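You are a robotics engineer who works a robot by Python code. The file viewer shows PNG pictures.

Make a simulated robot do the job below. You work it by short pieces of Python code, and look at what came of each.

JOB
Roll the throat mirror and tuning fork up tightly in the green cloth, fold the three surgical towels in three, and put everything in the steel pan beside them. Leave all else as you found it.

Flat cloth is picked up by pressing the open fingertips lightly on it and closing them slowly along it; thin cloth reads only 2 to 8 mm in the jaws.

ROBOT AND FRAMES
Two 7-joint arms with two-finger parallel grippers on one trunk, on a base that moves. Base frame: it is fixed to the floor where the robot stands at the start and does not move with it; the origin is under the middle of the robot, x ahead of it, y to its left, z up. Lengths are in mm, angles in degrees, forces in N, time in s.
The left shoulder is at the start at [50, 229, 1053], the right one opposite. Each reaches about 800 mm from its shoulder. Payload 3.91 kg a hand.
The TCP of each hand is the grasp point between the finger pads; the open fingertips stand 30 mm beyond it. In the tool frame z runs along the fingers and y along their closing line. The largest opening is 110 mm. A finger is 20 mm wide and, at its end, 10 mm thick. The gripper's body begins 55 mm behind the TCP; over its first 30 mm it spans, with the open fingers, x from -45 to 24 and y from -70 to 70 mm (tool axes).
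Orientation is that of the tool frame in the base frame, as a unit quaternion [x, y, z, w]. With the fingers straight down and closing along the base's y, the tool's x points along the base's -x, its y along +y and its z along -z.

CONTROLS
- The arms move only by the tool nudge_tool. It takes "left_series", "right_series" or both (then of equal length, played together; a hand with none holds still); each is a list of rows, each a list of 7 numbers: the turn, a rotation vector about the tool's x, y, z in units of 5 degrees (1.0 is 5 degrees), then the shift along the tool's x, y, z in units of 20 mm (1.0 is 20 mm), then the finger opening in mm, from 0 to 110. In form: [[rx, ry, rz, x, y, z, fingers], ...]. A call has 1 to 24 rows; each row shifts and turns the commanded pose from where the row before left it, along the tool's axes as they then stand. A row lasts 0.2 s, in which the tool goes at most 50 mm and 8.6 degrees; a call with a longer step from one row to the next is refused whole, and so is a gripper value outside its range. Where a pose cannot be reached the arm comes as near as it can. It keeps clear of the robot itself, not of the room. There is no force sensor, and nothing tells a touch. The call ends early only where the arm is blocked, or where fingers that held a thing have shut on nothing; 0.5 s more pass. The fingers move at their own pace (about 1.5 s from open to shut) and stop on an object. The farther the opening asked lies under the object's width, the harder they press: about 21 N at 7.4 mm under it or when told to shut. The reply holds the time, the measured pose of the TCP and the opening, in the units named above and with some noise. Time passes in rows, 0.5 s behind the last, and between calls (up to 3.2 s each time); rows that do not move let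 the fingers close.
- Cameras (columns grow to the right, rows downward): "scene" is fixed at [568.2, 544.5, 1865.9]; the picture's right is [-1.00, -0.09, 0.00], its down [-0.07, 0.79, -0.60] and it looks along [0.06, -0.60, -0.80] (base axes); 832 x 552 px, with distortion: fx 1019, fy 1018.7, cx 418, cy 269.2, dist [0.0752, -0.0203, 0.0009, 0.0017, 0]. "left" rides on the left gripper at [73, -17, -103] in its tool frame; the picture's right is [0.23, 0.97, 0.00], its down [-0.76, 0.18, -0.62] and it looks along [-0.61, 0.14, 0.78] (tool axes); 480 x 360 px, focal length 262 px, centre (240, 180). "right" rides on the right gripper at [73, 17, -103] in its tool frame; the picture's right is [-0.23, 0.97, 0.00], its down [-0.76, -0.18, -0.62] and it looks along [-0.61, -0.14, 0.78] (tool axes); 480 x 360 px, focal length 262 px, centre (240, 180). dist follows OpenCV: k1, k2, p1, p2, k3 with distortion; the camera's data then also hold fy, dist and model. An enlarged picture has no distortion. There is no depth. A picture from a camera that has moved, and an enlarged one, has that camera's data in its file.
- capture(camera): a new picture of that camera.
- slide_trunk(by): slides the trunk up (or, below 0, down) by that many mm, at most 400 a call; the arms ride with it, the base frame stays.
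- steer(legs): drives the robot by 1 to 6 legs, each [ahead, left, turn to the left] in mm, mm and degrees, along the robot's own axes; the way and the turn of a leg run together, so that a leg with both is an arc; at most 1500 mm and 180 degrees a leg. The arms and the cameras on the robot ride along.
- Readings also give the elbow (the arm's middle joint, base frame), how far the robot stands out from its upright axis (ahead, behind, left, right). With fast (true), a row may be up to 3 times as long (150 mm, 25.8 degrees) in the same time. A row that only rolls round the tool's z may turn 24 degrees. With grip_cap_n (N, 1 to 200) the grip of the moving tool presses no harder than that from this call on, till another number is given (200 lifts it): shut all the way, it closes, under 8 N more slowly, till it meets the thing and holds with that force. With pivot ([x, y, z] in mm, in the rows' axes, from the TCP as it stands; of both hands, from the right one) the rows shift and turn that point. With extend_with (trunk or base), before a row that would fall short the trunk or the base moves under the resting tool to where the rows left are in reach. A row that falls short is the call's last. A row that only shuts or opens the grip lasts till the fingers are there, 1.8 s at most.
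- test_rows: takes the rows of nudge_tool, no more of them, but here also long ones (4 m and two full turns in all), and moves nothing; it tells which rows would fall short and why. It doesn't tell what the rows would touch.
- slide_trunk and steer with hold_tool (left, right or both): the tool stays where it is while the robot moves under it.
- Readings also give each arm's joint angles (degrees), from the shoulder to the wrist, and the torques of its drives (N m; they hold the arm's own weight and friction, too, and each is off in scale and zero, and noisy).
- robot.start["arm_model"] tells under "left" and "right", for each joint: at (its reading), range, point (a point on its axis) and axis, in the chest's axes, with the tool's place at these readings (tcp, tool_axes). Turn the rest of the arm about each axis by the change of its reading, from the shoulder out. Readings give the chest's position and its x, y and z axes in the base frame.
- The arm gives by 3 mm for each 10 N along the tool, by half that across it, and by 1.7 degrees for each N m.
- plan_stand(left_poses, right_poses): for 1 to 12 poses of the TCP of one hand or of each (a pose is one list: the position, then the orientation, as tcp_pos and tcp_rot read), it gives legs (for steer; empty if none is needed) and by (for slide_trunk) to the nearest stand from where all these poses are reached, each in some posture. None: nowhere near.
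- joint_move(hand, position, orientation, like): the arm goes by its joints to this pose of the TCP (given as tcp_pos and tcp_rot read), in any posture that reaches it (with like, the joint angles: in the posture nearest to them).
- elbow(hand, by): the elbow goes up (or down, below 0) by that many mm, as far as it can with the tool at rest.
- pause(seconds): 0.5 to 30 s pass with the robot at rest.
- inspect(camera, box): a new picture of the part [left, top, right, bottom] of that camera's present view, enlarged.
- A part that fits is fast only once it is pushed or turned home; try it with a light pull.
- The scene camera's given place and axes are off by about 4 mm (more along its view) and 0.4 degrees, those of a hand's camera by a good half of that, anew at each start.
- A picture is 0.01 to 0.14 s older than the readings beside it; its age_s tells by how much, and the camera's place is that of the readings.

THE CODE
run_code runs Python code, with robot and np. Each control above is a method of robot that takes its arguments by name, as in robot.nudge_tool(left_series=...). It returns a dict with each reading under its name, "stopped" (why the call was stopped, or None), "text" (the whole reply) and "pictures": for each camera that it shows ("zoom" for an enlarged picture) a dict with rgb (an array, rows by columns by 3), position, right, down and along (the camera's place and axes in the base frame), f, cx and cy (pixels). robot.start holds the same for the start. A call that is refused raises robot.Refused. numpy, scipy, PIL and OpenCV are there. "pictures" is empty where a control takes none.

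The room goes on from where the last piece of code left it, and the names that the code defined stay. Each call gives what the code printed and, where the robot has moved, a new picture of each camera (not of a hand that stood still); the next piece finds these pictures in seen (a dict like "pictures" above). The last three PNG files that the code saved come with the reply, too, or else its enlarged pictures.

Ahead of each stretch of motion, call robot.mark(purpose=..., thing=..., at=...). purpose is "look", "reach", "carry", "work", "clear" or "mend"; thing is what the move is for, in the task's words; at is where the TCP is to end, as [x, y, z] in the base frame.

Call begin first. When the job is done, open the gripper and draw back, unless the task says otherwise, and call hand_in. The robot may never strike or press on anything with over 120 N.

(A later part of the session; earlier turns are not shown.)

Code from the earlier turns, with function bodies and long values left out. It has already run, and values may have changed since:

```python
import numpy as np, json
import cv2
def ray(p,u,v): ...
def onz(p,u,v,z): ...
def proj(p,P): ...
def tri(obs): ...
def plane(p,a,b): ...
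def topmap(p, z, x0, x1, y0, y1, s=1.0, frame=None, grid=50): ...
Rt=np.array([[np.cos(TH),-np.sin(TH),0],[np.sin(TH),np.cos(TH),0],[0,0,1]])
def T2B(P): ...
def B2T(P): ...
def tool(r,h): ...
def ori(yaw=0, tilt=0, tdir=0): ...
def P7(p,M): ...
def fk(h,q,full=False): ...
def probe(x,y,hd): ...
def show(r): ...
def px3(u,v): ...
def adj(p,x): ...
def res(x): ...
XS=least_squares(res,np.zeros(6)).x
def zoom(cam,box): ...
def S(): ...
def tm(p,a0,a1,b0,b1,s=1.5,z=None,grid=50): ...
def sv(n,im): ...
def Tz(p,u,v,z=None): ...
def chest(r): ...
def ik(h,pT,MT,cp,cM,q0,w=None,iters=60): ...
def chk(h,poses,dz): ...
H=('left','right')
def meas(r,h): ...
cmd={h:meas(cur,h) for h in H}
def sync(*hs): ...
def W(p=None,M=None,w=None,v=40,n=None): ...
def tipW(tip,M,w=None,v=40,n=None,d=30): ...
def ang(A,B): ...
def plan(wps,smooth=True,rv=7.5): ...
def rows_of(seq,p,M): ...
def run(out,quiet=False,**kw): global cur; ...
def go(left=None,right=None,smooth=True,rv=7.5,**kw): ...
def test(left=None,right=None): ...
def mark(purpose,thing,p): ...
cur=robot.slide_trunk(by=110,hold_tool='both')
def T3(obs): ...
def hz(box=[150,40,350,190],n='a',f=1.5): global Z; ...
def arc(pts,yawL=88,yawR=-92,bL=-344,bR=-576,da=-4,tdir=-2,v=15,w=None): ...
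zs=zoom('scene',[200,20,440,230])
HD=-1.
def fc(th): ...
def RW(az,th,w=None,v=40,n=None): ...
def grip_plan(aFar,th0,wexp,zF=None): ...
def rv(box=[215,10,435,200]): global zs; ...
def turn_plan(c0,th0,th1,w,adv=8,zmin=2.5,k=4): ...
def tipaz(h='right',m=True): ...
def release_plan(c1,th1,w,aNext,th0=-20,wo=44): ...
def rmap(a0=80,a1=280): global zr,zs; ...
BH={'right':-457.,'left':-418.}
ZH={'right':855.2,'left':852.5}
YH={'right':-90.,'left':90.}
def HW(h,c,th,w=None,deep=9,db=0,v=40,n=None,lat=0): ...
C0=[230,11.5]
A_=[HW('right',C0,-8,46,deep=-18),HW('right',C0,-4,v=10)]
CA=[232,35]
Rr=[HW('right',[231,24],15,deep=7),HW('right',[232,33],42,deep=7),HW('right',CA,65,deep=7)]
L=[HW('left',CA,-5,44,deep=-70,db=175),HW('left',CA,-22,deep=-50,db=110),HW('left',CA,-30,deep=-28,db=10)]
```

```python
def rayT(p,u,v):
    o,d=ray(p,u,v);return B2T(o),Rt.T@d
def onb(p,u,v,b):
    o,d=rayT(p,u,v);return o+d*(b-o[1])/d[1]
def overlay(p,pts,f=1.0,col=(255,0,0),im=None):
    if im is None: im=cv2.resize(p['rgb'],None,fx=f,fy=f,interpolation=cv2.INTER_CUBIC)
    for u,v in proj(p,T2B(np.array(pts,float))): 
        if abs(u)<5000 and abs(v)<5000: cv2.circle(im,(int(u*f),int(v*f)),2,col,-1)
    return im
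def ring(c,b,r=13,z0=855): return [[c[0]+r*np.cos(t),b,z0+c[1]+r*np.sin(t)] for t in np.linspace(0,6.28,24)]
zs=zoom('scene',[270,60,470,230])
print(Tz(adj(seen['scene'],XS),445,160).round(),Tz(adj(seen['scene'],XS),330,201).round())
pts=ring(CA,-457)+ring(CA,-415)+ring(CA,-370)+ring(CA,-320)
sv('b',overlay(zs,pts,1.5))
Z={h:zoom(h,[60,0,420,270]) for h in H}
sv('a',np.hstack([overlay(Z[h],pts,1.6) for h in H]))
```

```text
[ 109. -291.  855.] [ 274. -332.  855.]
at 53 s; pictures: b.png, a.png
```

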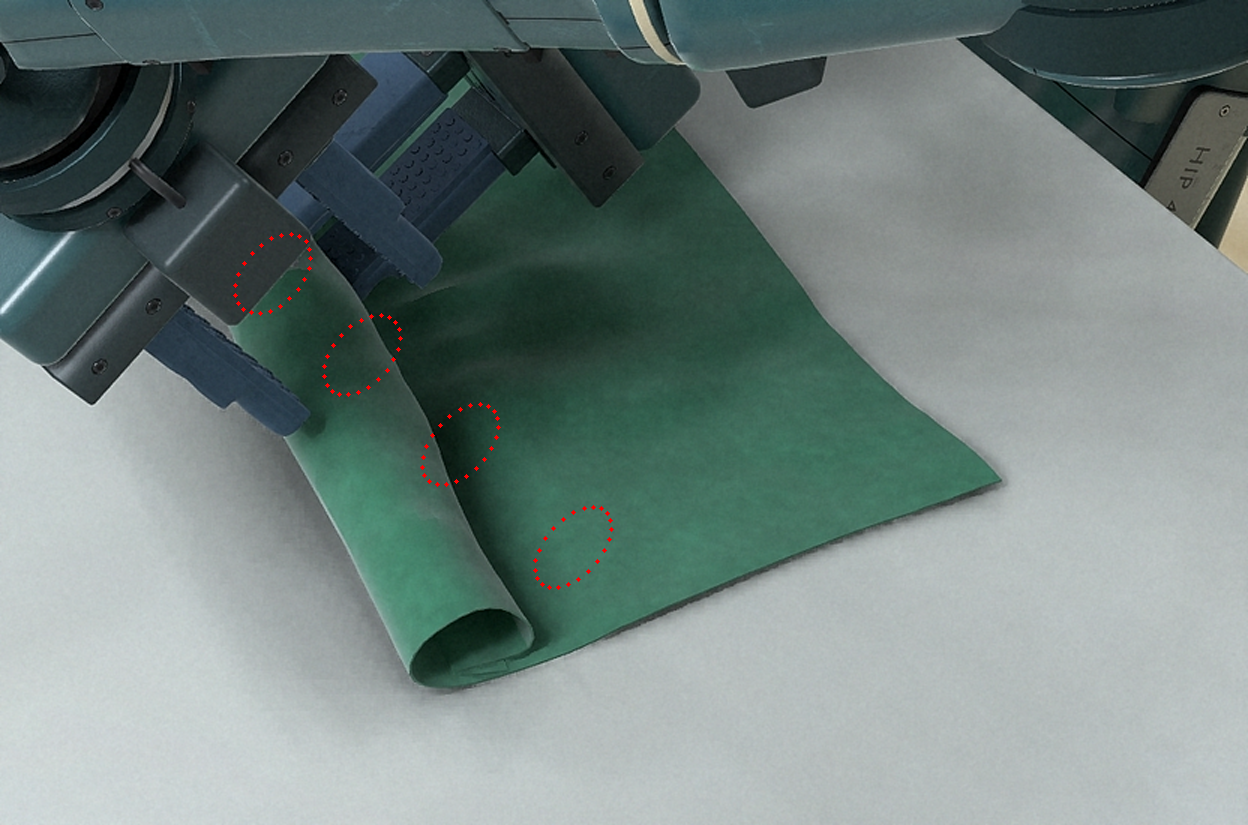

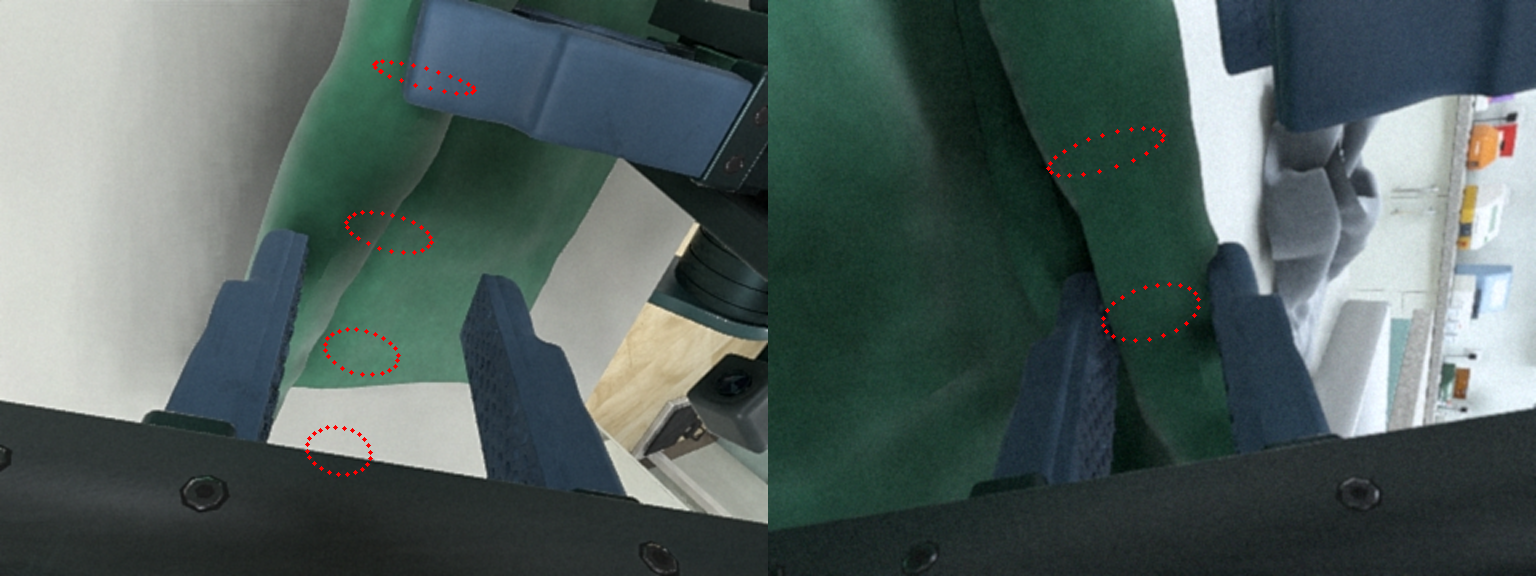

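```python
def HWy(h,c,th,hd,w=None,deep=9,db=0,v=40,n=None):
    x=HW(h,c,th,w,deep,db,v,n);tip=x['p']+30*x['M'][:,2]
    return tipW(tip,ori(YH[h]+hd,th,hd),w,v,n)
CL=[249,28]
L=[HWy('left',CL,-26,-8,52,deep=-20,db=3),HWy('left',CL,-25,-8,deep=12,v=12)]
mark('work','roll the green cloth',L[-1]['p'])
test(L);go(L)
go([W(w=38),W(w=0),W(n=2)],grip_cap_n=200)
hz([100,0,400,225]);rv([270,60,470,230])
```

```text
every row is in reach
t 54.0 left [ 255.3 -420.4  897.5] err [-1.2 -0.3  0.7] 0.3 w 51.7 q [90, 4, -110, 63, -61, 89, -44] tq [16.16, -0.39, 5.46, -0.93, 0.29, 0.15, 0.13]
STOPPED stopped in row 3 (right hand): the held thing left the tool; the commanded pose is now the measured one t: 55.4
left_tcp_pos: [812.3, -414.3, 897.1]
left_tcp_rot: [0.874, -0.434, -0.099, 0.193]
left_width: 12.0
left_joint angles: [90.3, 3.9, -110.3, 62.8, -61.5, 89.3, -43.4]
left_joint torques: [15.58, -1.33, 5.15, -0.17, 0.62, 0.49, 0.03]
left_elbow: [592.9, -322.9, 1158.1]
right_tcp_pos: [805.3, -471.9, 901.7]
right_tcp_rot: [0.328, 0.776, 0.497, 0.209]
right_width: 6.1
right_joint angles: [89.0, 5.2, -128.7, 122.0, -164.1, 102.6, 43.9]
right_joint torques: [10.69, -0.15, 3.51, 0.63, -0.86, 0.83, 0.14]
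right_elbow: [925.1, -659.8, 1144.9]
left joints allow a turn about the tool's z of: [130.0, -230.0]
trunk travel left (down, up): [-383.0, 120.0]
robot x, y, heading: [498.3, -742.5, 44.7]
stands out: [590.0, 300.0, 300.0, 320.0]
chest position: [499.7, -741.4, 1163.2]
chest axes: [[0.7103, 0.7039, -0.0001], [-0.7039, 0.7103, 0.0], [0.0001, 0.0, 1.0]]
stopped in row 3 (right hand): the held thing left the tool; the commanded pose is now the measured one
t 55.4 left [ 256.  -420.4  897.1] err [0. 0. 0.] 0.0 w 12.0 q [90, 4, -110, 63, -62, 89, -43] tq [15.58, -1.33, 5.15, -0.17, 0.62, 0.49, 0.03]
at 56 s; pictures: scene, right, left, a.png, b.png
```

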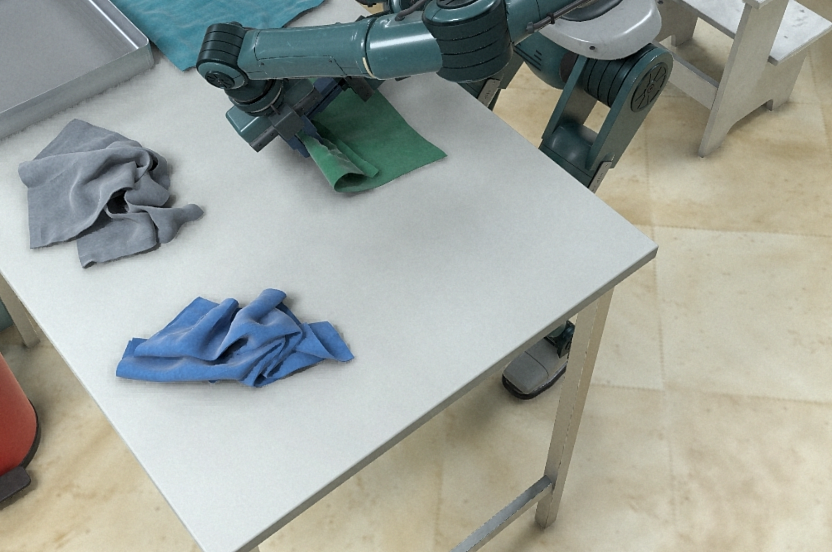

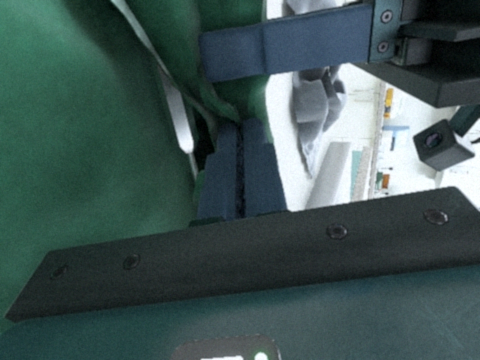

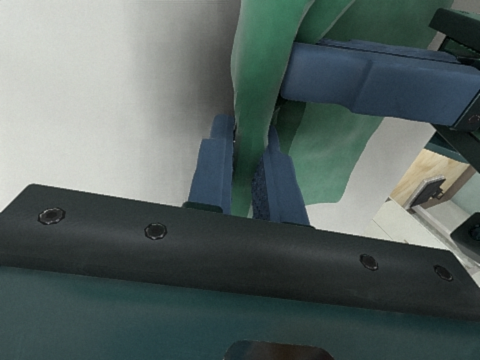

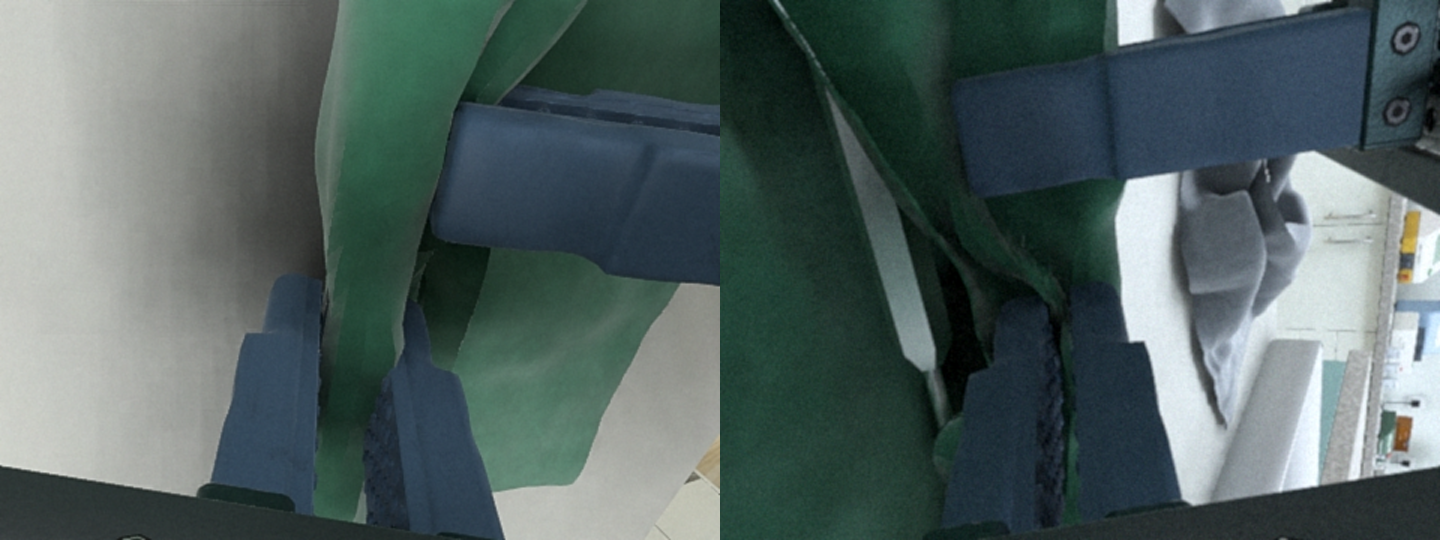

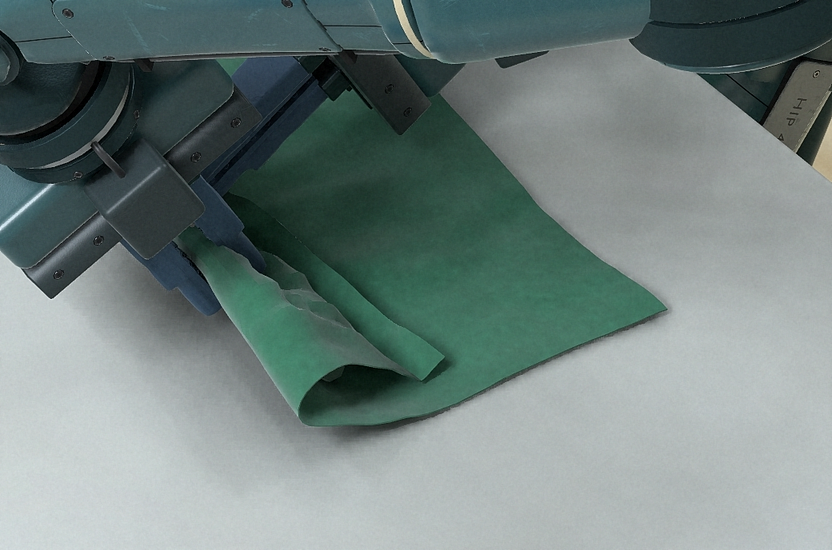

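```python
sync()
cur2=robot.capture(camera='right');print(cur2.get('right_width'),cur2.get('left_width'))
zr=zoom('right',[60,0,330,220]);sv('a',cv2.resize(np.clip(zr['rgb'].astype(float)**0.7*255**0.3,0,255).astype(np.uint8),None,fx=2,fy=2,interpolation=cv2.INTER_CUBIC))
zs=zoom('scene',[290,100,410,205]);sv('b',np.clip(zs['rgb'].astype(float)**0.7*255**0.3,0,255).astype(np.uint8))
zl=zoom('left',[150,0,420,220]);sv('c',cv2.resize(zl['rgb'],None,fx=2,fy=2,interpolation=cv2.INTER_CUBIC))
```

```text
None None
at 56 s; pictures: a.png, b.png, c.png
```

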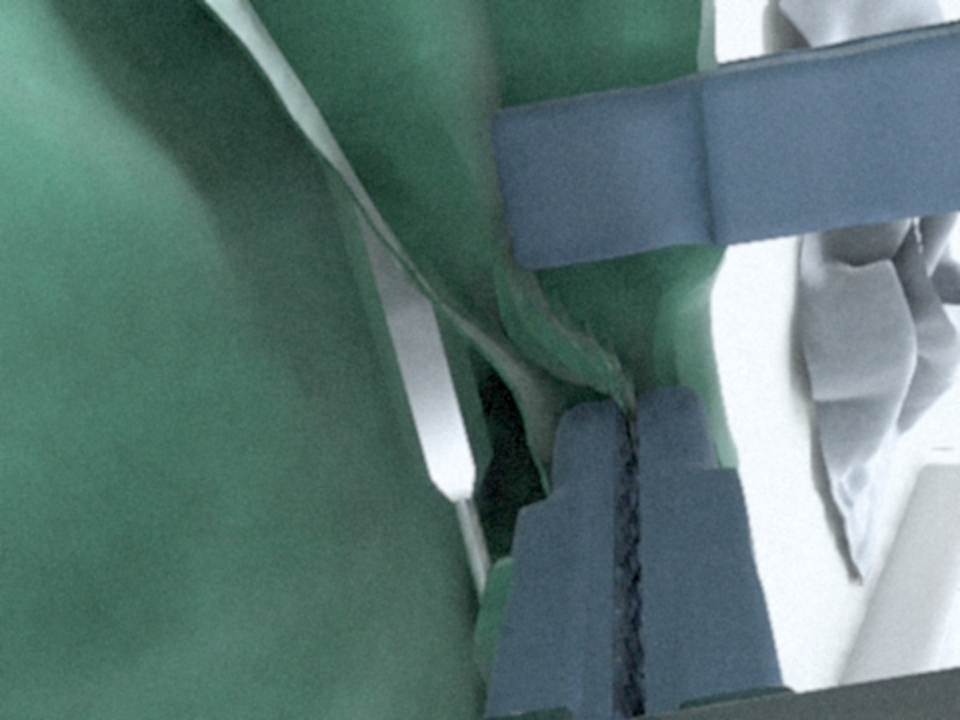

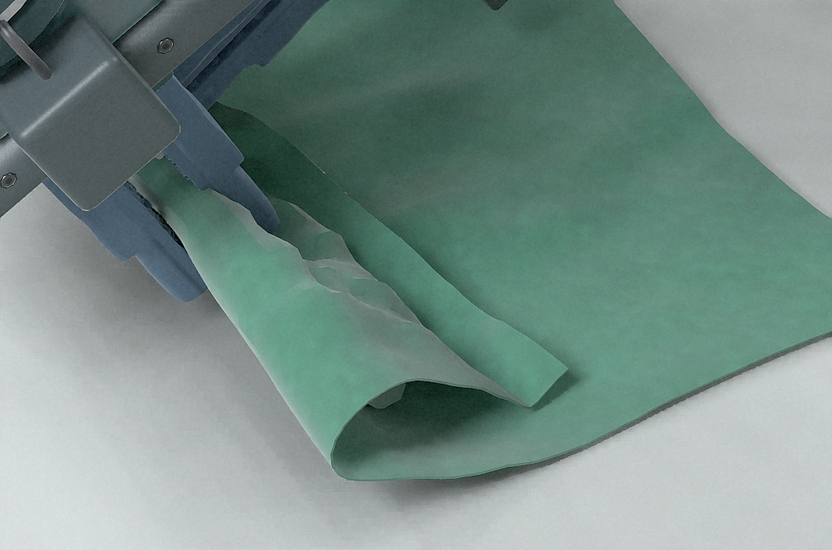

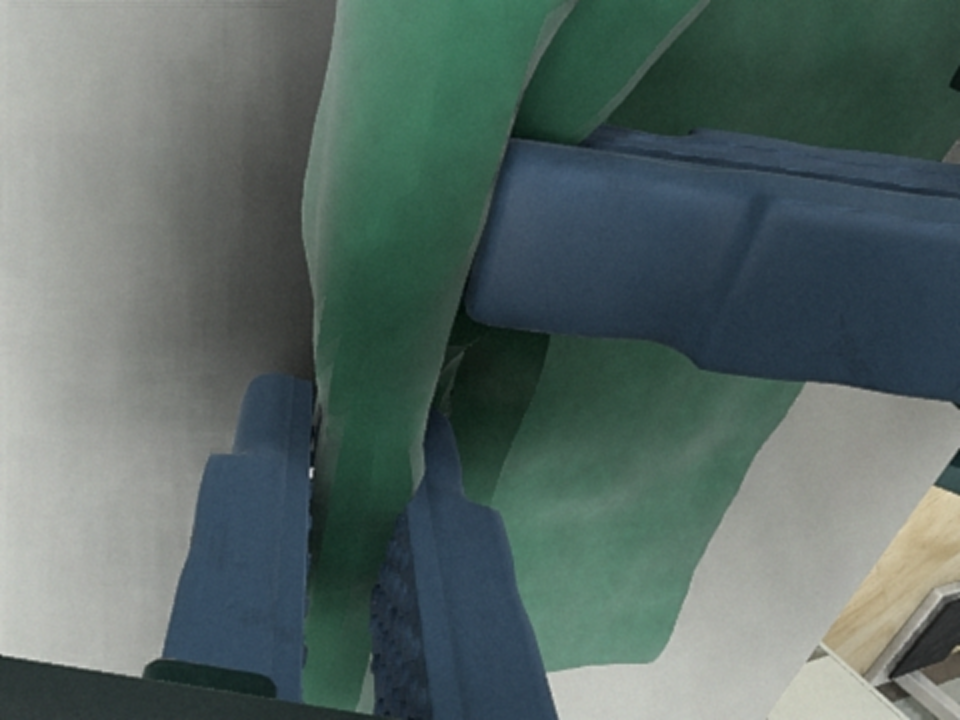

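```python
for z in (862,869,876,883):
    print(z,'R',[Tz(zr,u/2,v/2,z).round(1) for u,v in[(449,465),(385,250),(458,500),(484,585)]],'S end',Tz(zs,386,398,z).round(1))
print('L cam fork top',[ (rayT(zl,u/2,v/2)[0]+rayT(zl,u/2,v/2)[1]*0).round() for u,v in[(0,0)]])
for h in H:
    p,M=meas(cur,h);print(h,(p+30*M[:,2]).round(1))
sv('a',np.hstack([tm(zoom('scene',[240,60,480,230]),60,320,-620,-270,2.2,grid=20),tm(robot.capture(camera='left')['pictures']['left'],60,320,-620,-270,2.2,grid=20)]))
sv('b',tm(robot.capture(camera='right')['pictures']['right'],60,320,-620,-270,2.2,grid=20))
```

```text
862 R [array([ 221.4, -449.4,  862. ]), array([ 226.7, -413.7,  862. ]), array([ 220. , -455.9,  862. ]), array([ 217.5, -473.8,  862. ])] S end [ 236.1 -350.3  862. ]
869 R [array([ 214.5, -444.5,  869. ]), array([ 219.5, -411.4,  869. ]), array([ 213.2, -450.6,  869. ]), array([ 210.9, -467.2,  869. ])] S end [ 239.7 -344.9  869. ]
876 R [array([ 207.6, -439.6,  876. ]), array([ 212.2, -409. ,  876. ]), array([ 206.4, -445.2,  876. ]), array([ 204.2, -460.6,  876. ])] S end [ 243.4 -339.5  876. ]
883 R [array([ 200.7, -434.8,  883. ]), array([ 204.9, -406.7,  883. ]), array([ 199.6, -439.9,  883. ]), array([ 197.6, -454. ,  883. ])] S end [ 247.  -334.1  883. ]
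L cam fork top [array([ 305., -501.,  984.])]
left [ 243.4 -418.6  869.9]
right [ 237.5 -456.6  889.1]
at 56 s; pictures: a.png, b.png
```

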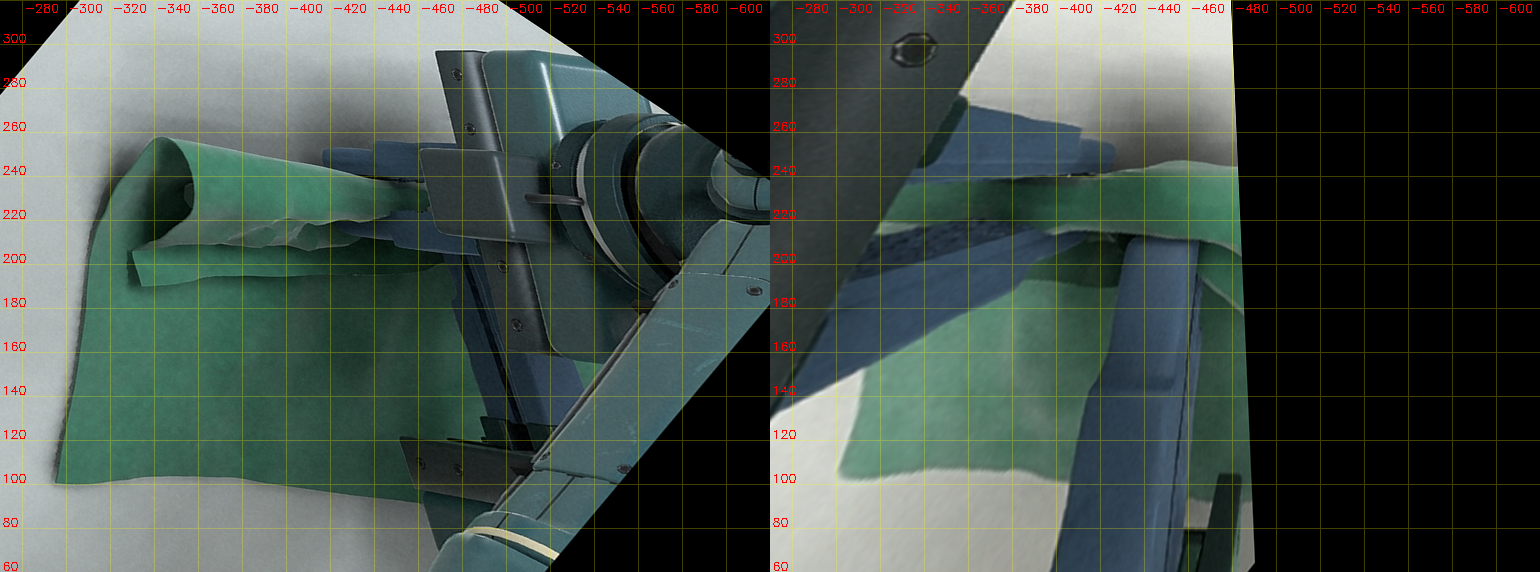

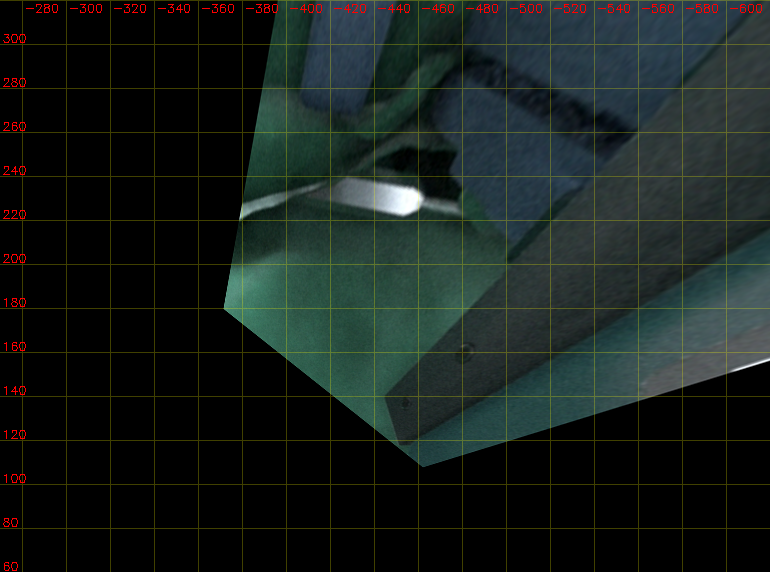

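```python
def tip(h,m=False):
    p,M=meas(cur,h) if m else cmd[h];return p+30*M[:,2]
tL=tip('left');tR=tip('right');MLc=ori(82,-20,-8)
mark('mend','tuning fork',tL+[0,0,22])
L=[tipW(tL+[0,0,-7],MLc,0,v=5)];Rr=[tipW(tR+[0,0,-7],cmd['right'][1],0,v=5)]
test(L,Rr);go(L,Rr)
go([W(w=22)],quiet=True)
t=tip('left')
L=[tipW(t-MLc[:,2]*35,MLc,v=15),tipW([250,-290,935],ori(82,-5,-8),40),tipW([225,-235,940],ori(82,0,0))]
mark('mend','green cloth',L[-1]['p'])
test(L);go(L)
sv('a',zoom('scene',[215,20,465,230])['rgb']);print(cur['right_width'])
```

```text
every row is in reach
t 56.8 left [ 254.1 -419.9  891.3] err [0.6 0.1 0.2] 0.5 w 12.0 q [91, 6, -111, 70, -65, 83, -40] tq [14.74, -0.77, 4.98, 0.34, 0.59, 0.61, -0.05]
t 56.8 right [ 208.9 -456.1  895.4] err [-1.4  0.1  0.7] 0.6 w 2.1 q [89, 4, -130, 121, -164, 102, 45] tq [11.72, 1.43, 3.28, 0.23, -1.12, 1.28, 0.16]
every row is in reach
t 59.8 left [ 225.3 -235.6  970.1] err [ 0.3 -0.6  0.1] 0.3 w 39.9 q [110, 47, -115, 113, -82, 76, -36] tq [11.66, -1.92, 6.19, -0.9, -0.09, -0.22, 0.16]
2.1
at 60 s; pictures: scene, right, left, a.png
```

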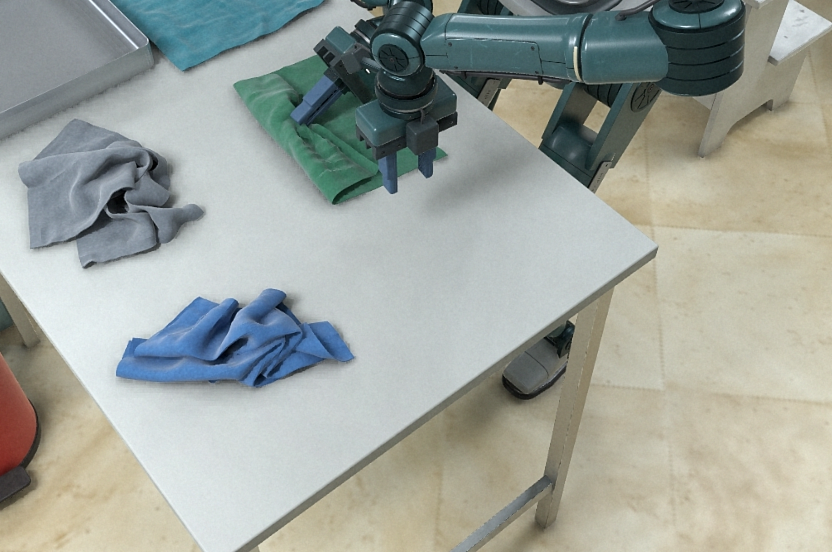

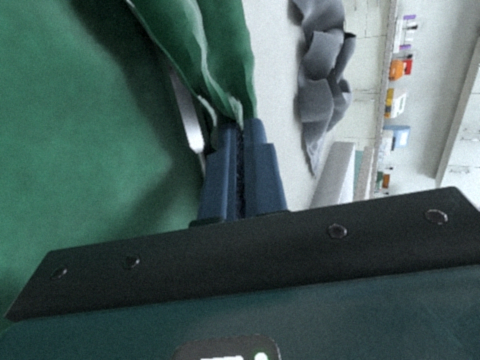

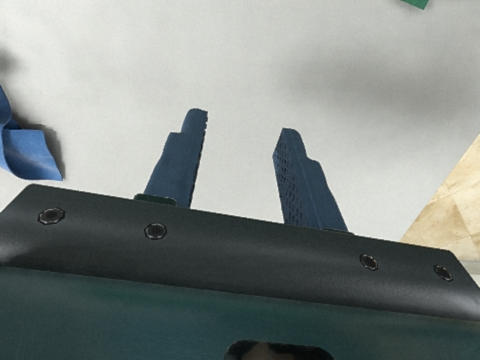

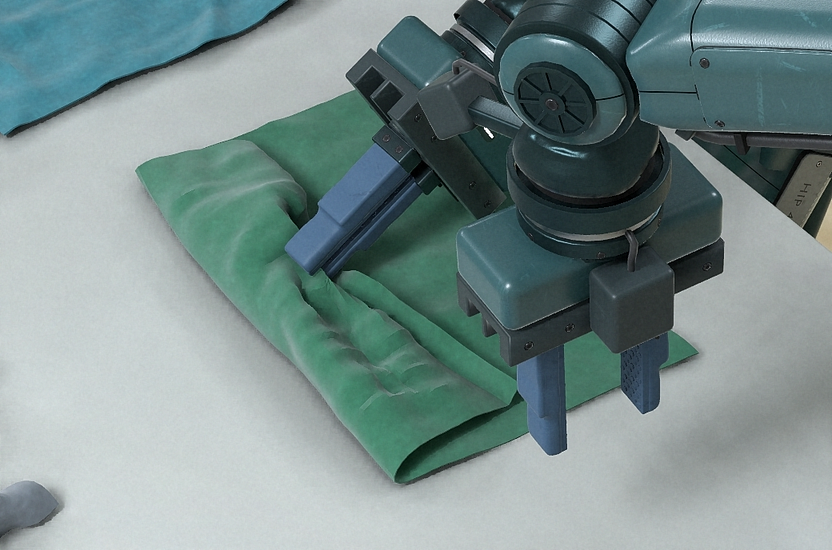

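```python
sync('right');tR=tip('right');print(tR)
def RT(a,z,th,w=None,v=20,b=-457): return tipW([a,b,855.2+z],ori(-93,th,-3),w,v)
Rr=[RT(240,48,45),RT(265,58,20),RT(292,45,0)]
mark('mend','green cloth flap',Rr[-1]['p'])
test(right=Rr);go(right=Rr,rv=8.3)
sv('a',zoom('scene',[190,30,440,240])['rgb'])
```

```text
[ 237.59960072 -456.88246     882.67093743]
every row is in reach
t 62.3 right [ 291.8 -456.4  929.6] err [-0.2  0.6 -0.6] 0.5 w 2.0 q [92, 15, -100, 82, -87, 80, -20] tq [13.94, -0.38, 5.07, -0.26, -0.28, 0.0, 0.14]
at 62 s; pictures: scene, right, a.png
```

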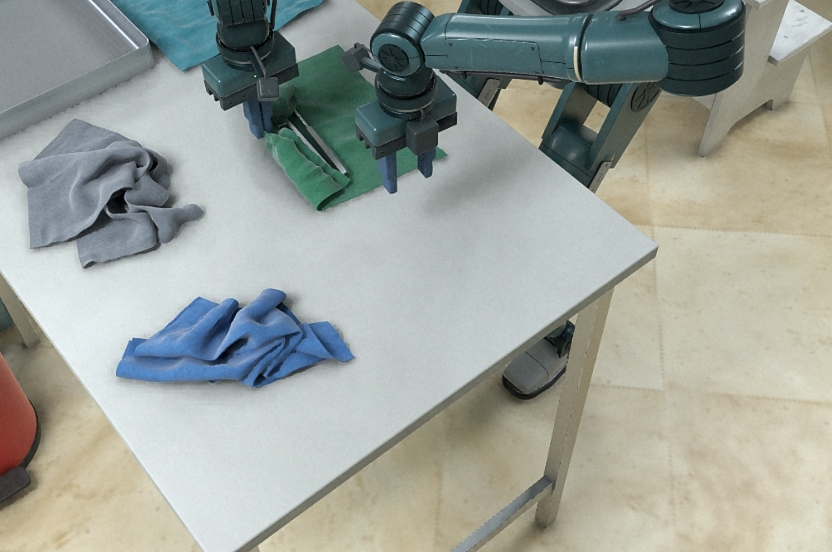

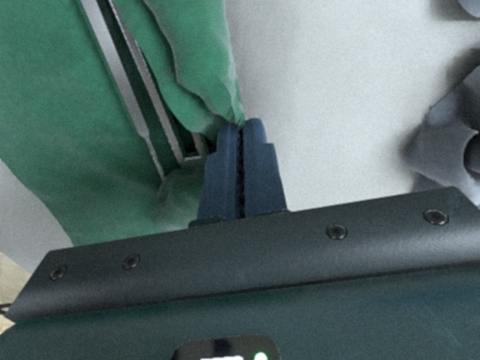

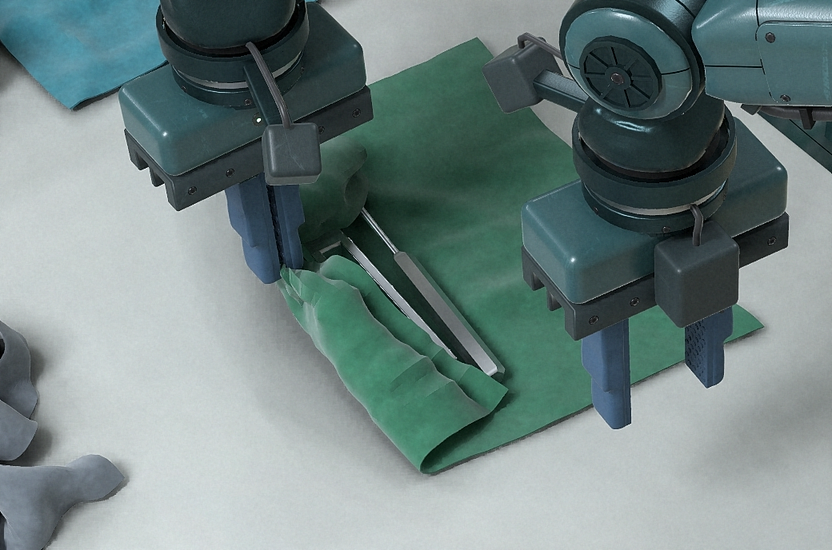

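```python
Rr=[RT(318,40,0),RT(338,20,0)]
mark('mend','green cloth flap',Rr[-1]['p'])
test(right=Rr);go(right=Rr)
zs=zoom('scene',[170,30,440,250]);sv('a',zs['rgb'])
sv('b',np.hstack([tm(zs,40,420,-640,-270,2,grid=20),tm(robot.capture(camera='right')['pictures']['right'],40,420,-640,-270,2,grid=20)]))
```

```text
every row is in reach
t 63.6 right [ 337.4 -456.7  904.3] err [-0.6  0.3 -0.9] 0.6 w 2.1 q [88, 10, -101, 68, -88, 79, -29] tq [15.38, 0.37, 4.47, -0.15, -0.36, -0.05, 0.11]
at 64 s; pictures: scene, right, a.png, b.png
```

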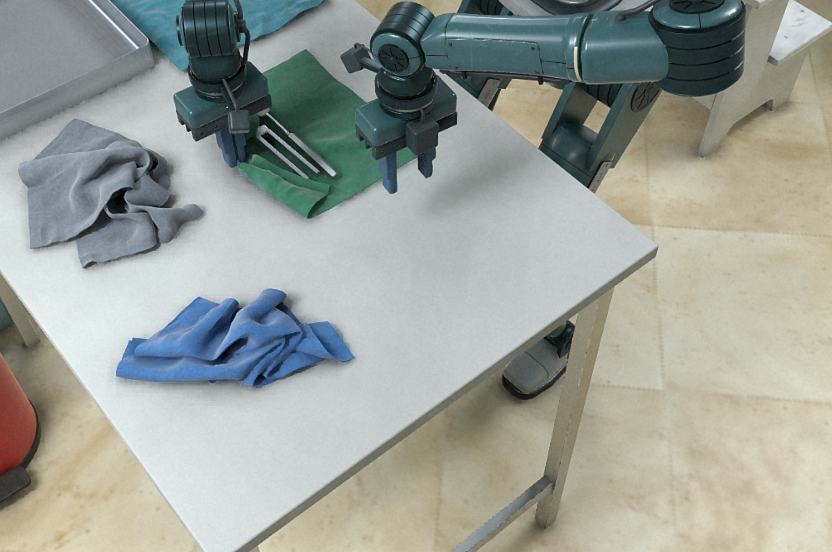

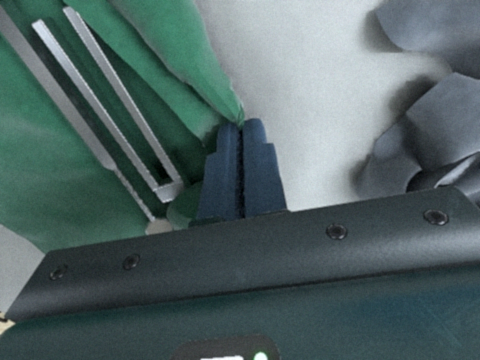

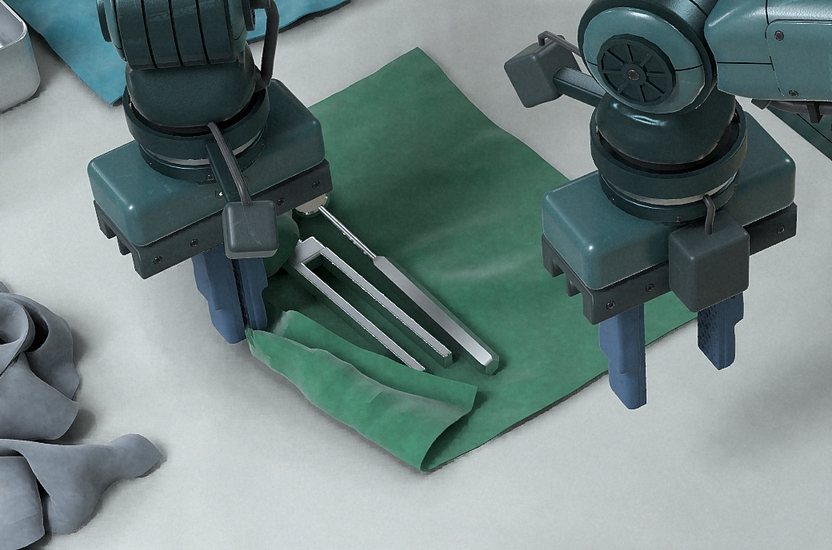

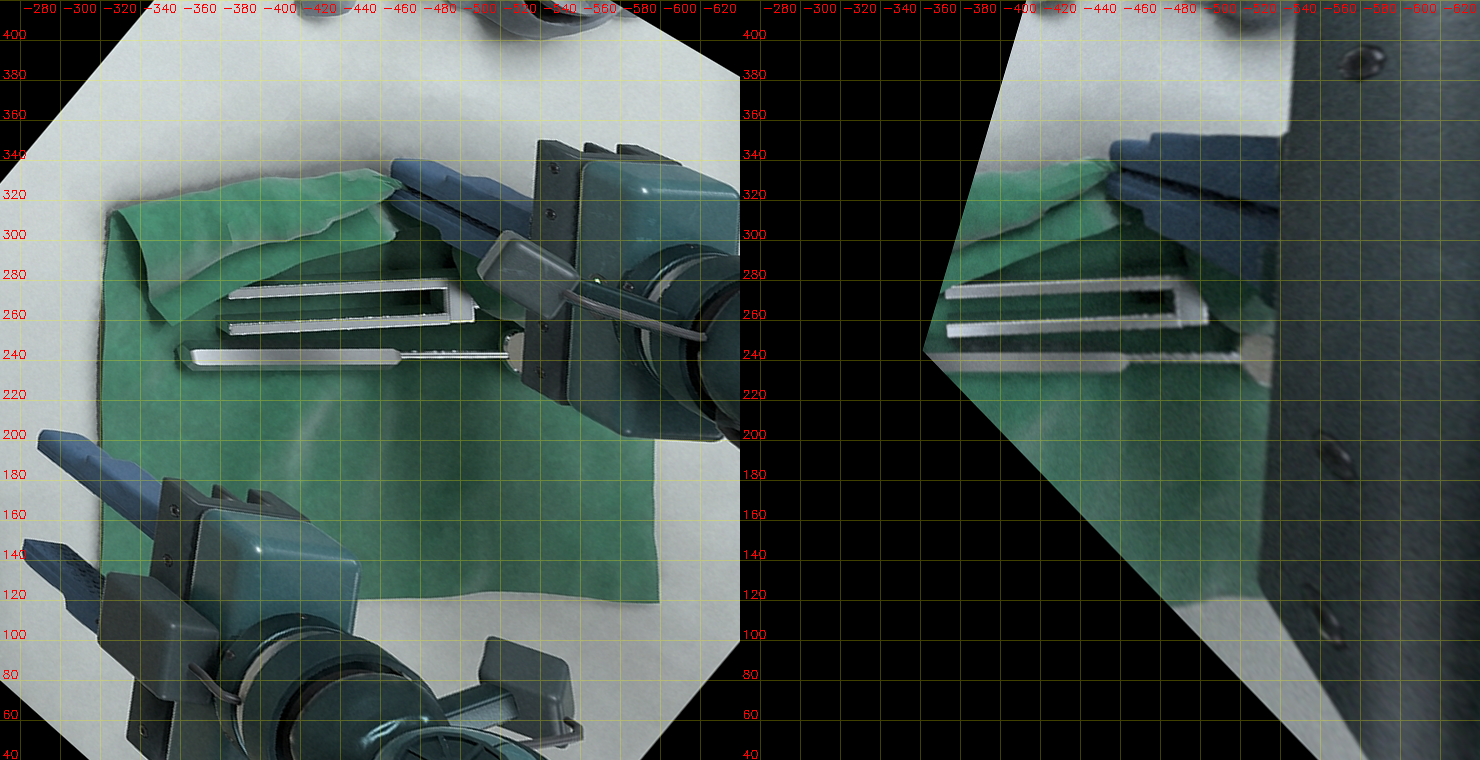

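```python
mark('mend','green cloth flap',[330,-540,950])
go(right=[RT(343,7,0,v=8)],quiet=True)
go(right=[W(w=16)],quiet=True)
go(right=[RT(356,12,0,v=12),RT(352,45,0,30,b=-480),RT(310,70,0,30,b=-560,v=40)])
zs=zoom('scene',[150,30,440,260]);sv('a',zs['rgb'])
sv('b',np.hstack([tm(zs,100,420,-640,-270,2,grid=20),tm(robot.capture(camera='right')['pictures']['right'],100,420,-640,-270,2,grid=20)]))
```

```text
t 67.2 right [ 309.3 -560.2  954.8] err [-0.7 -0.2 -0.4] 0.4 w 30.2 q [95, 30, -101, 88, -85, 82, -30] tq [14.12, -0.87, 5.36, -0.82, -0.13, 0.16, 0.02]
at 67 s; pictures: scene, right, a.png, b.png
```

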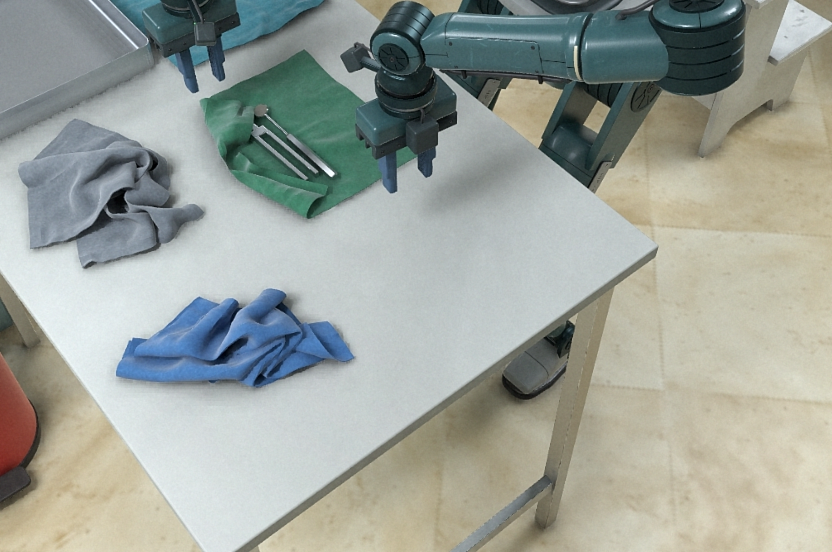

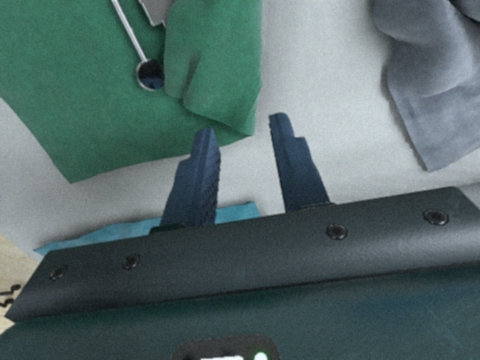

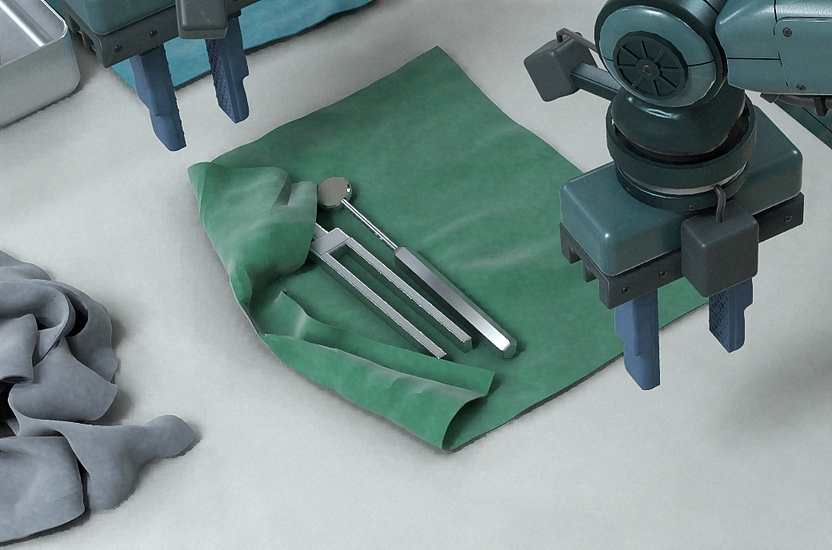

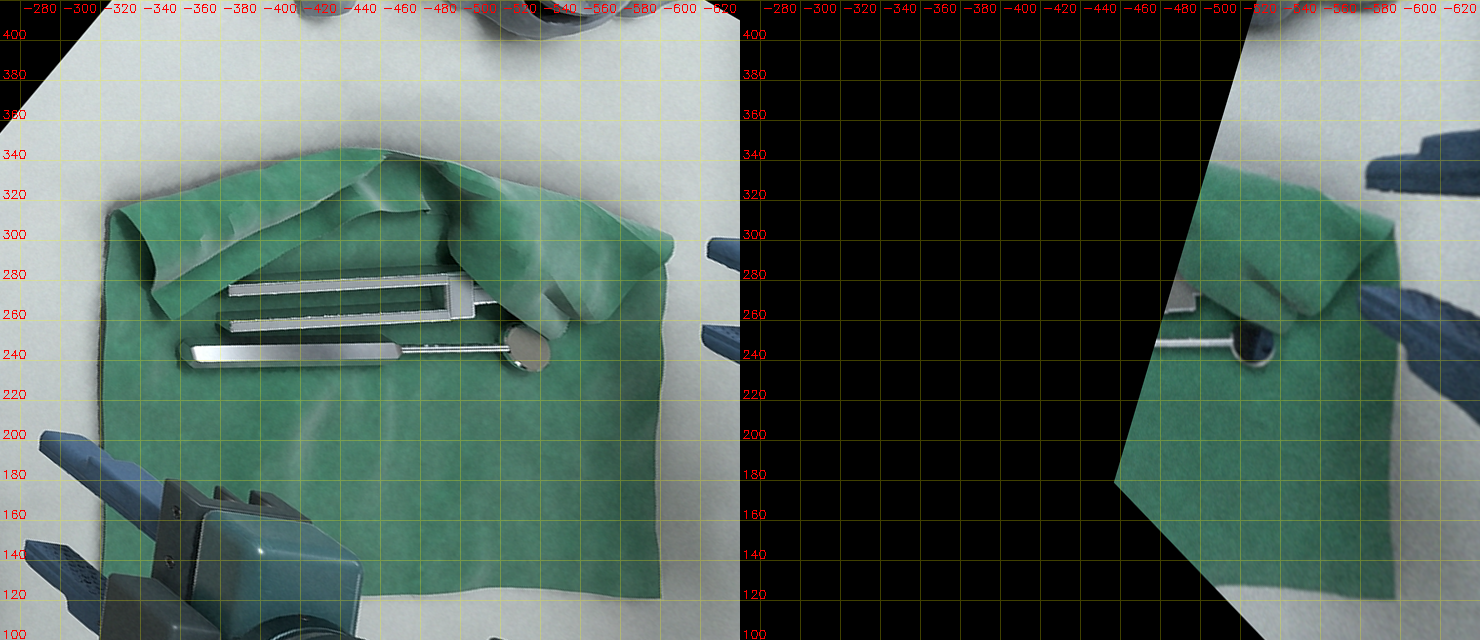

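```python
def br(im,g=0.7): return np.clip(im.astype(float)**g*255**(1-g),0,255).astype(np.uint8)
zr=zoom('right',[110,0,310,170]);sv('a',br(cv2.resize(zr['rgb'],None,fx=2,fy=2,interpolation=cv2.INTER_CUBIC)))
zs=zoom('scene',[190,80,290,175]);sv('b',br(zs['rgb']))
zs2=zoom('scene',[240,140,350,230]);sv('c',br(zs2['rgb']))
```

```text
at 67 s; pictures: a.png, b.png, c.png
```

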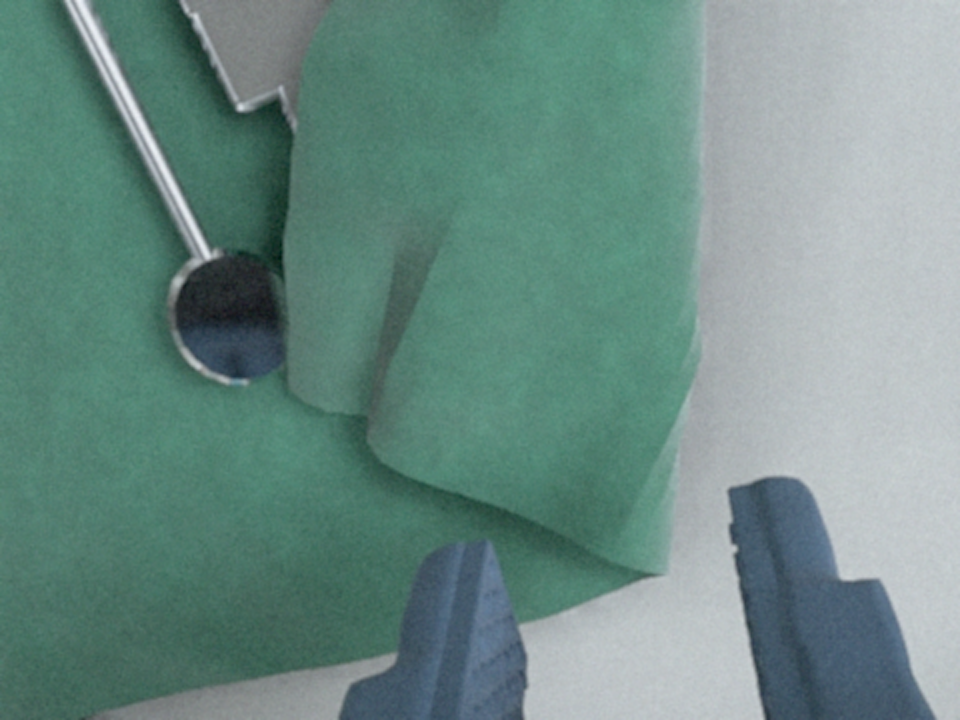

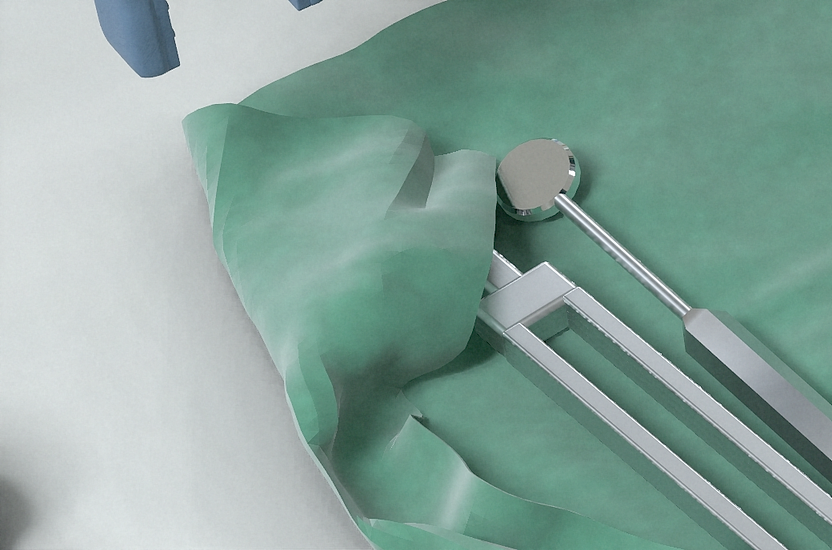

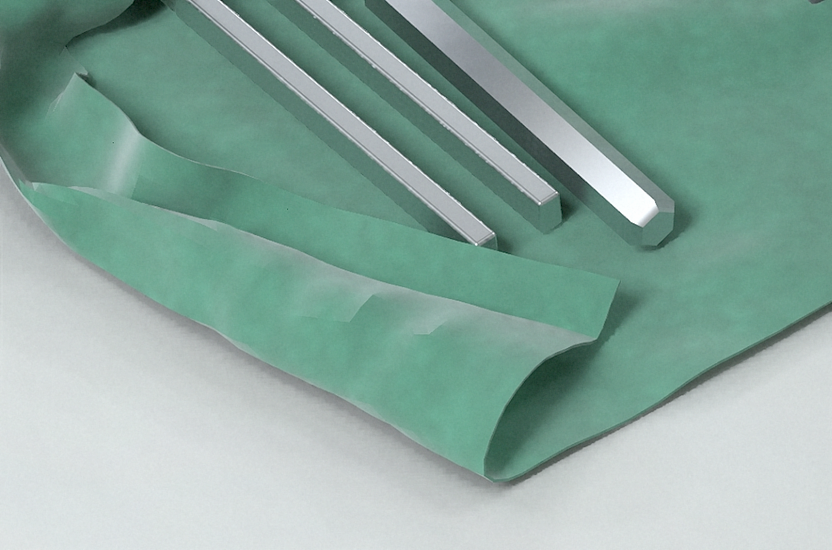

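```python
print('corner',T3([(zr,145,196),(zs,496,153)]),'ridge end',T3([(zr,185,217),(zs,428,135)]),'ridge start',T3([(zr,215,112),(zs,392,208)]))
print('fold',T3([(zr,333,286),(zs,186,120)]))
mark('mend','green cloth flap',[283,-343,930])
L=[tipW([285,-340,900],ori(90),30)];Rr=[tipW([275,-548,900],ori(-120),30)]
test(L,Rr);go(L,Rr)
Z={h:zoom(h,[120,0,380,195]) for h in H}
sv('a',np.hstack([br(cv2.resize(Z[h]['rgb'],None,fx=1.6,fy=1.6,interpolation=cv2.INTER_CUBIC)) for h in H]))
```

```text
corner (array([ 253.8, -539.4,  861.4]), array([1.4, 1.4])) ridge end (array([ 266.9, -547.9,  869.3]), array([1.4, 1.4])) ridge start (array([ 294.4, -516.5,  885.7]), array([0.3, 0.3]))
fold (array([ 310.9, -585.6,  874.8]), array([1.2, 1.2]))
every row is in reach
t 68.4 left [ 285.  -340.5  929.8] err [-0.  -0.5 -0.2] 0.2 w 29.9 q [101, 24, -113, 92, -80, 72, -26] tq [15.2, -0.66, 6.02, -0.97, -0.12, -0.25, 0.19]
t 68.4 right [ 273.9 -547.8  929.7] err [-1.1  0.2 -0.3] 0.5 w 30.2 q [94, 31, -102, 96, -88, 79, 5] tq [13.64, -0.08, 5.22, -0.56, -0.18, 0.09, 0.03]
at 68 s; pictures: scene, right, left, a.png
```

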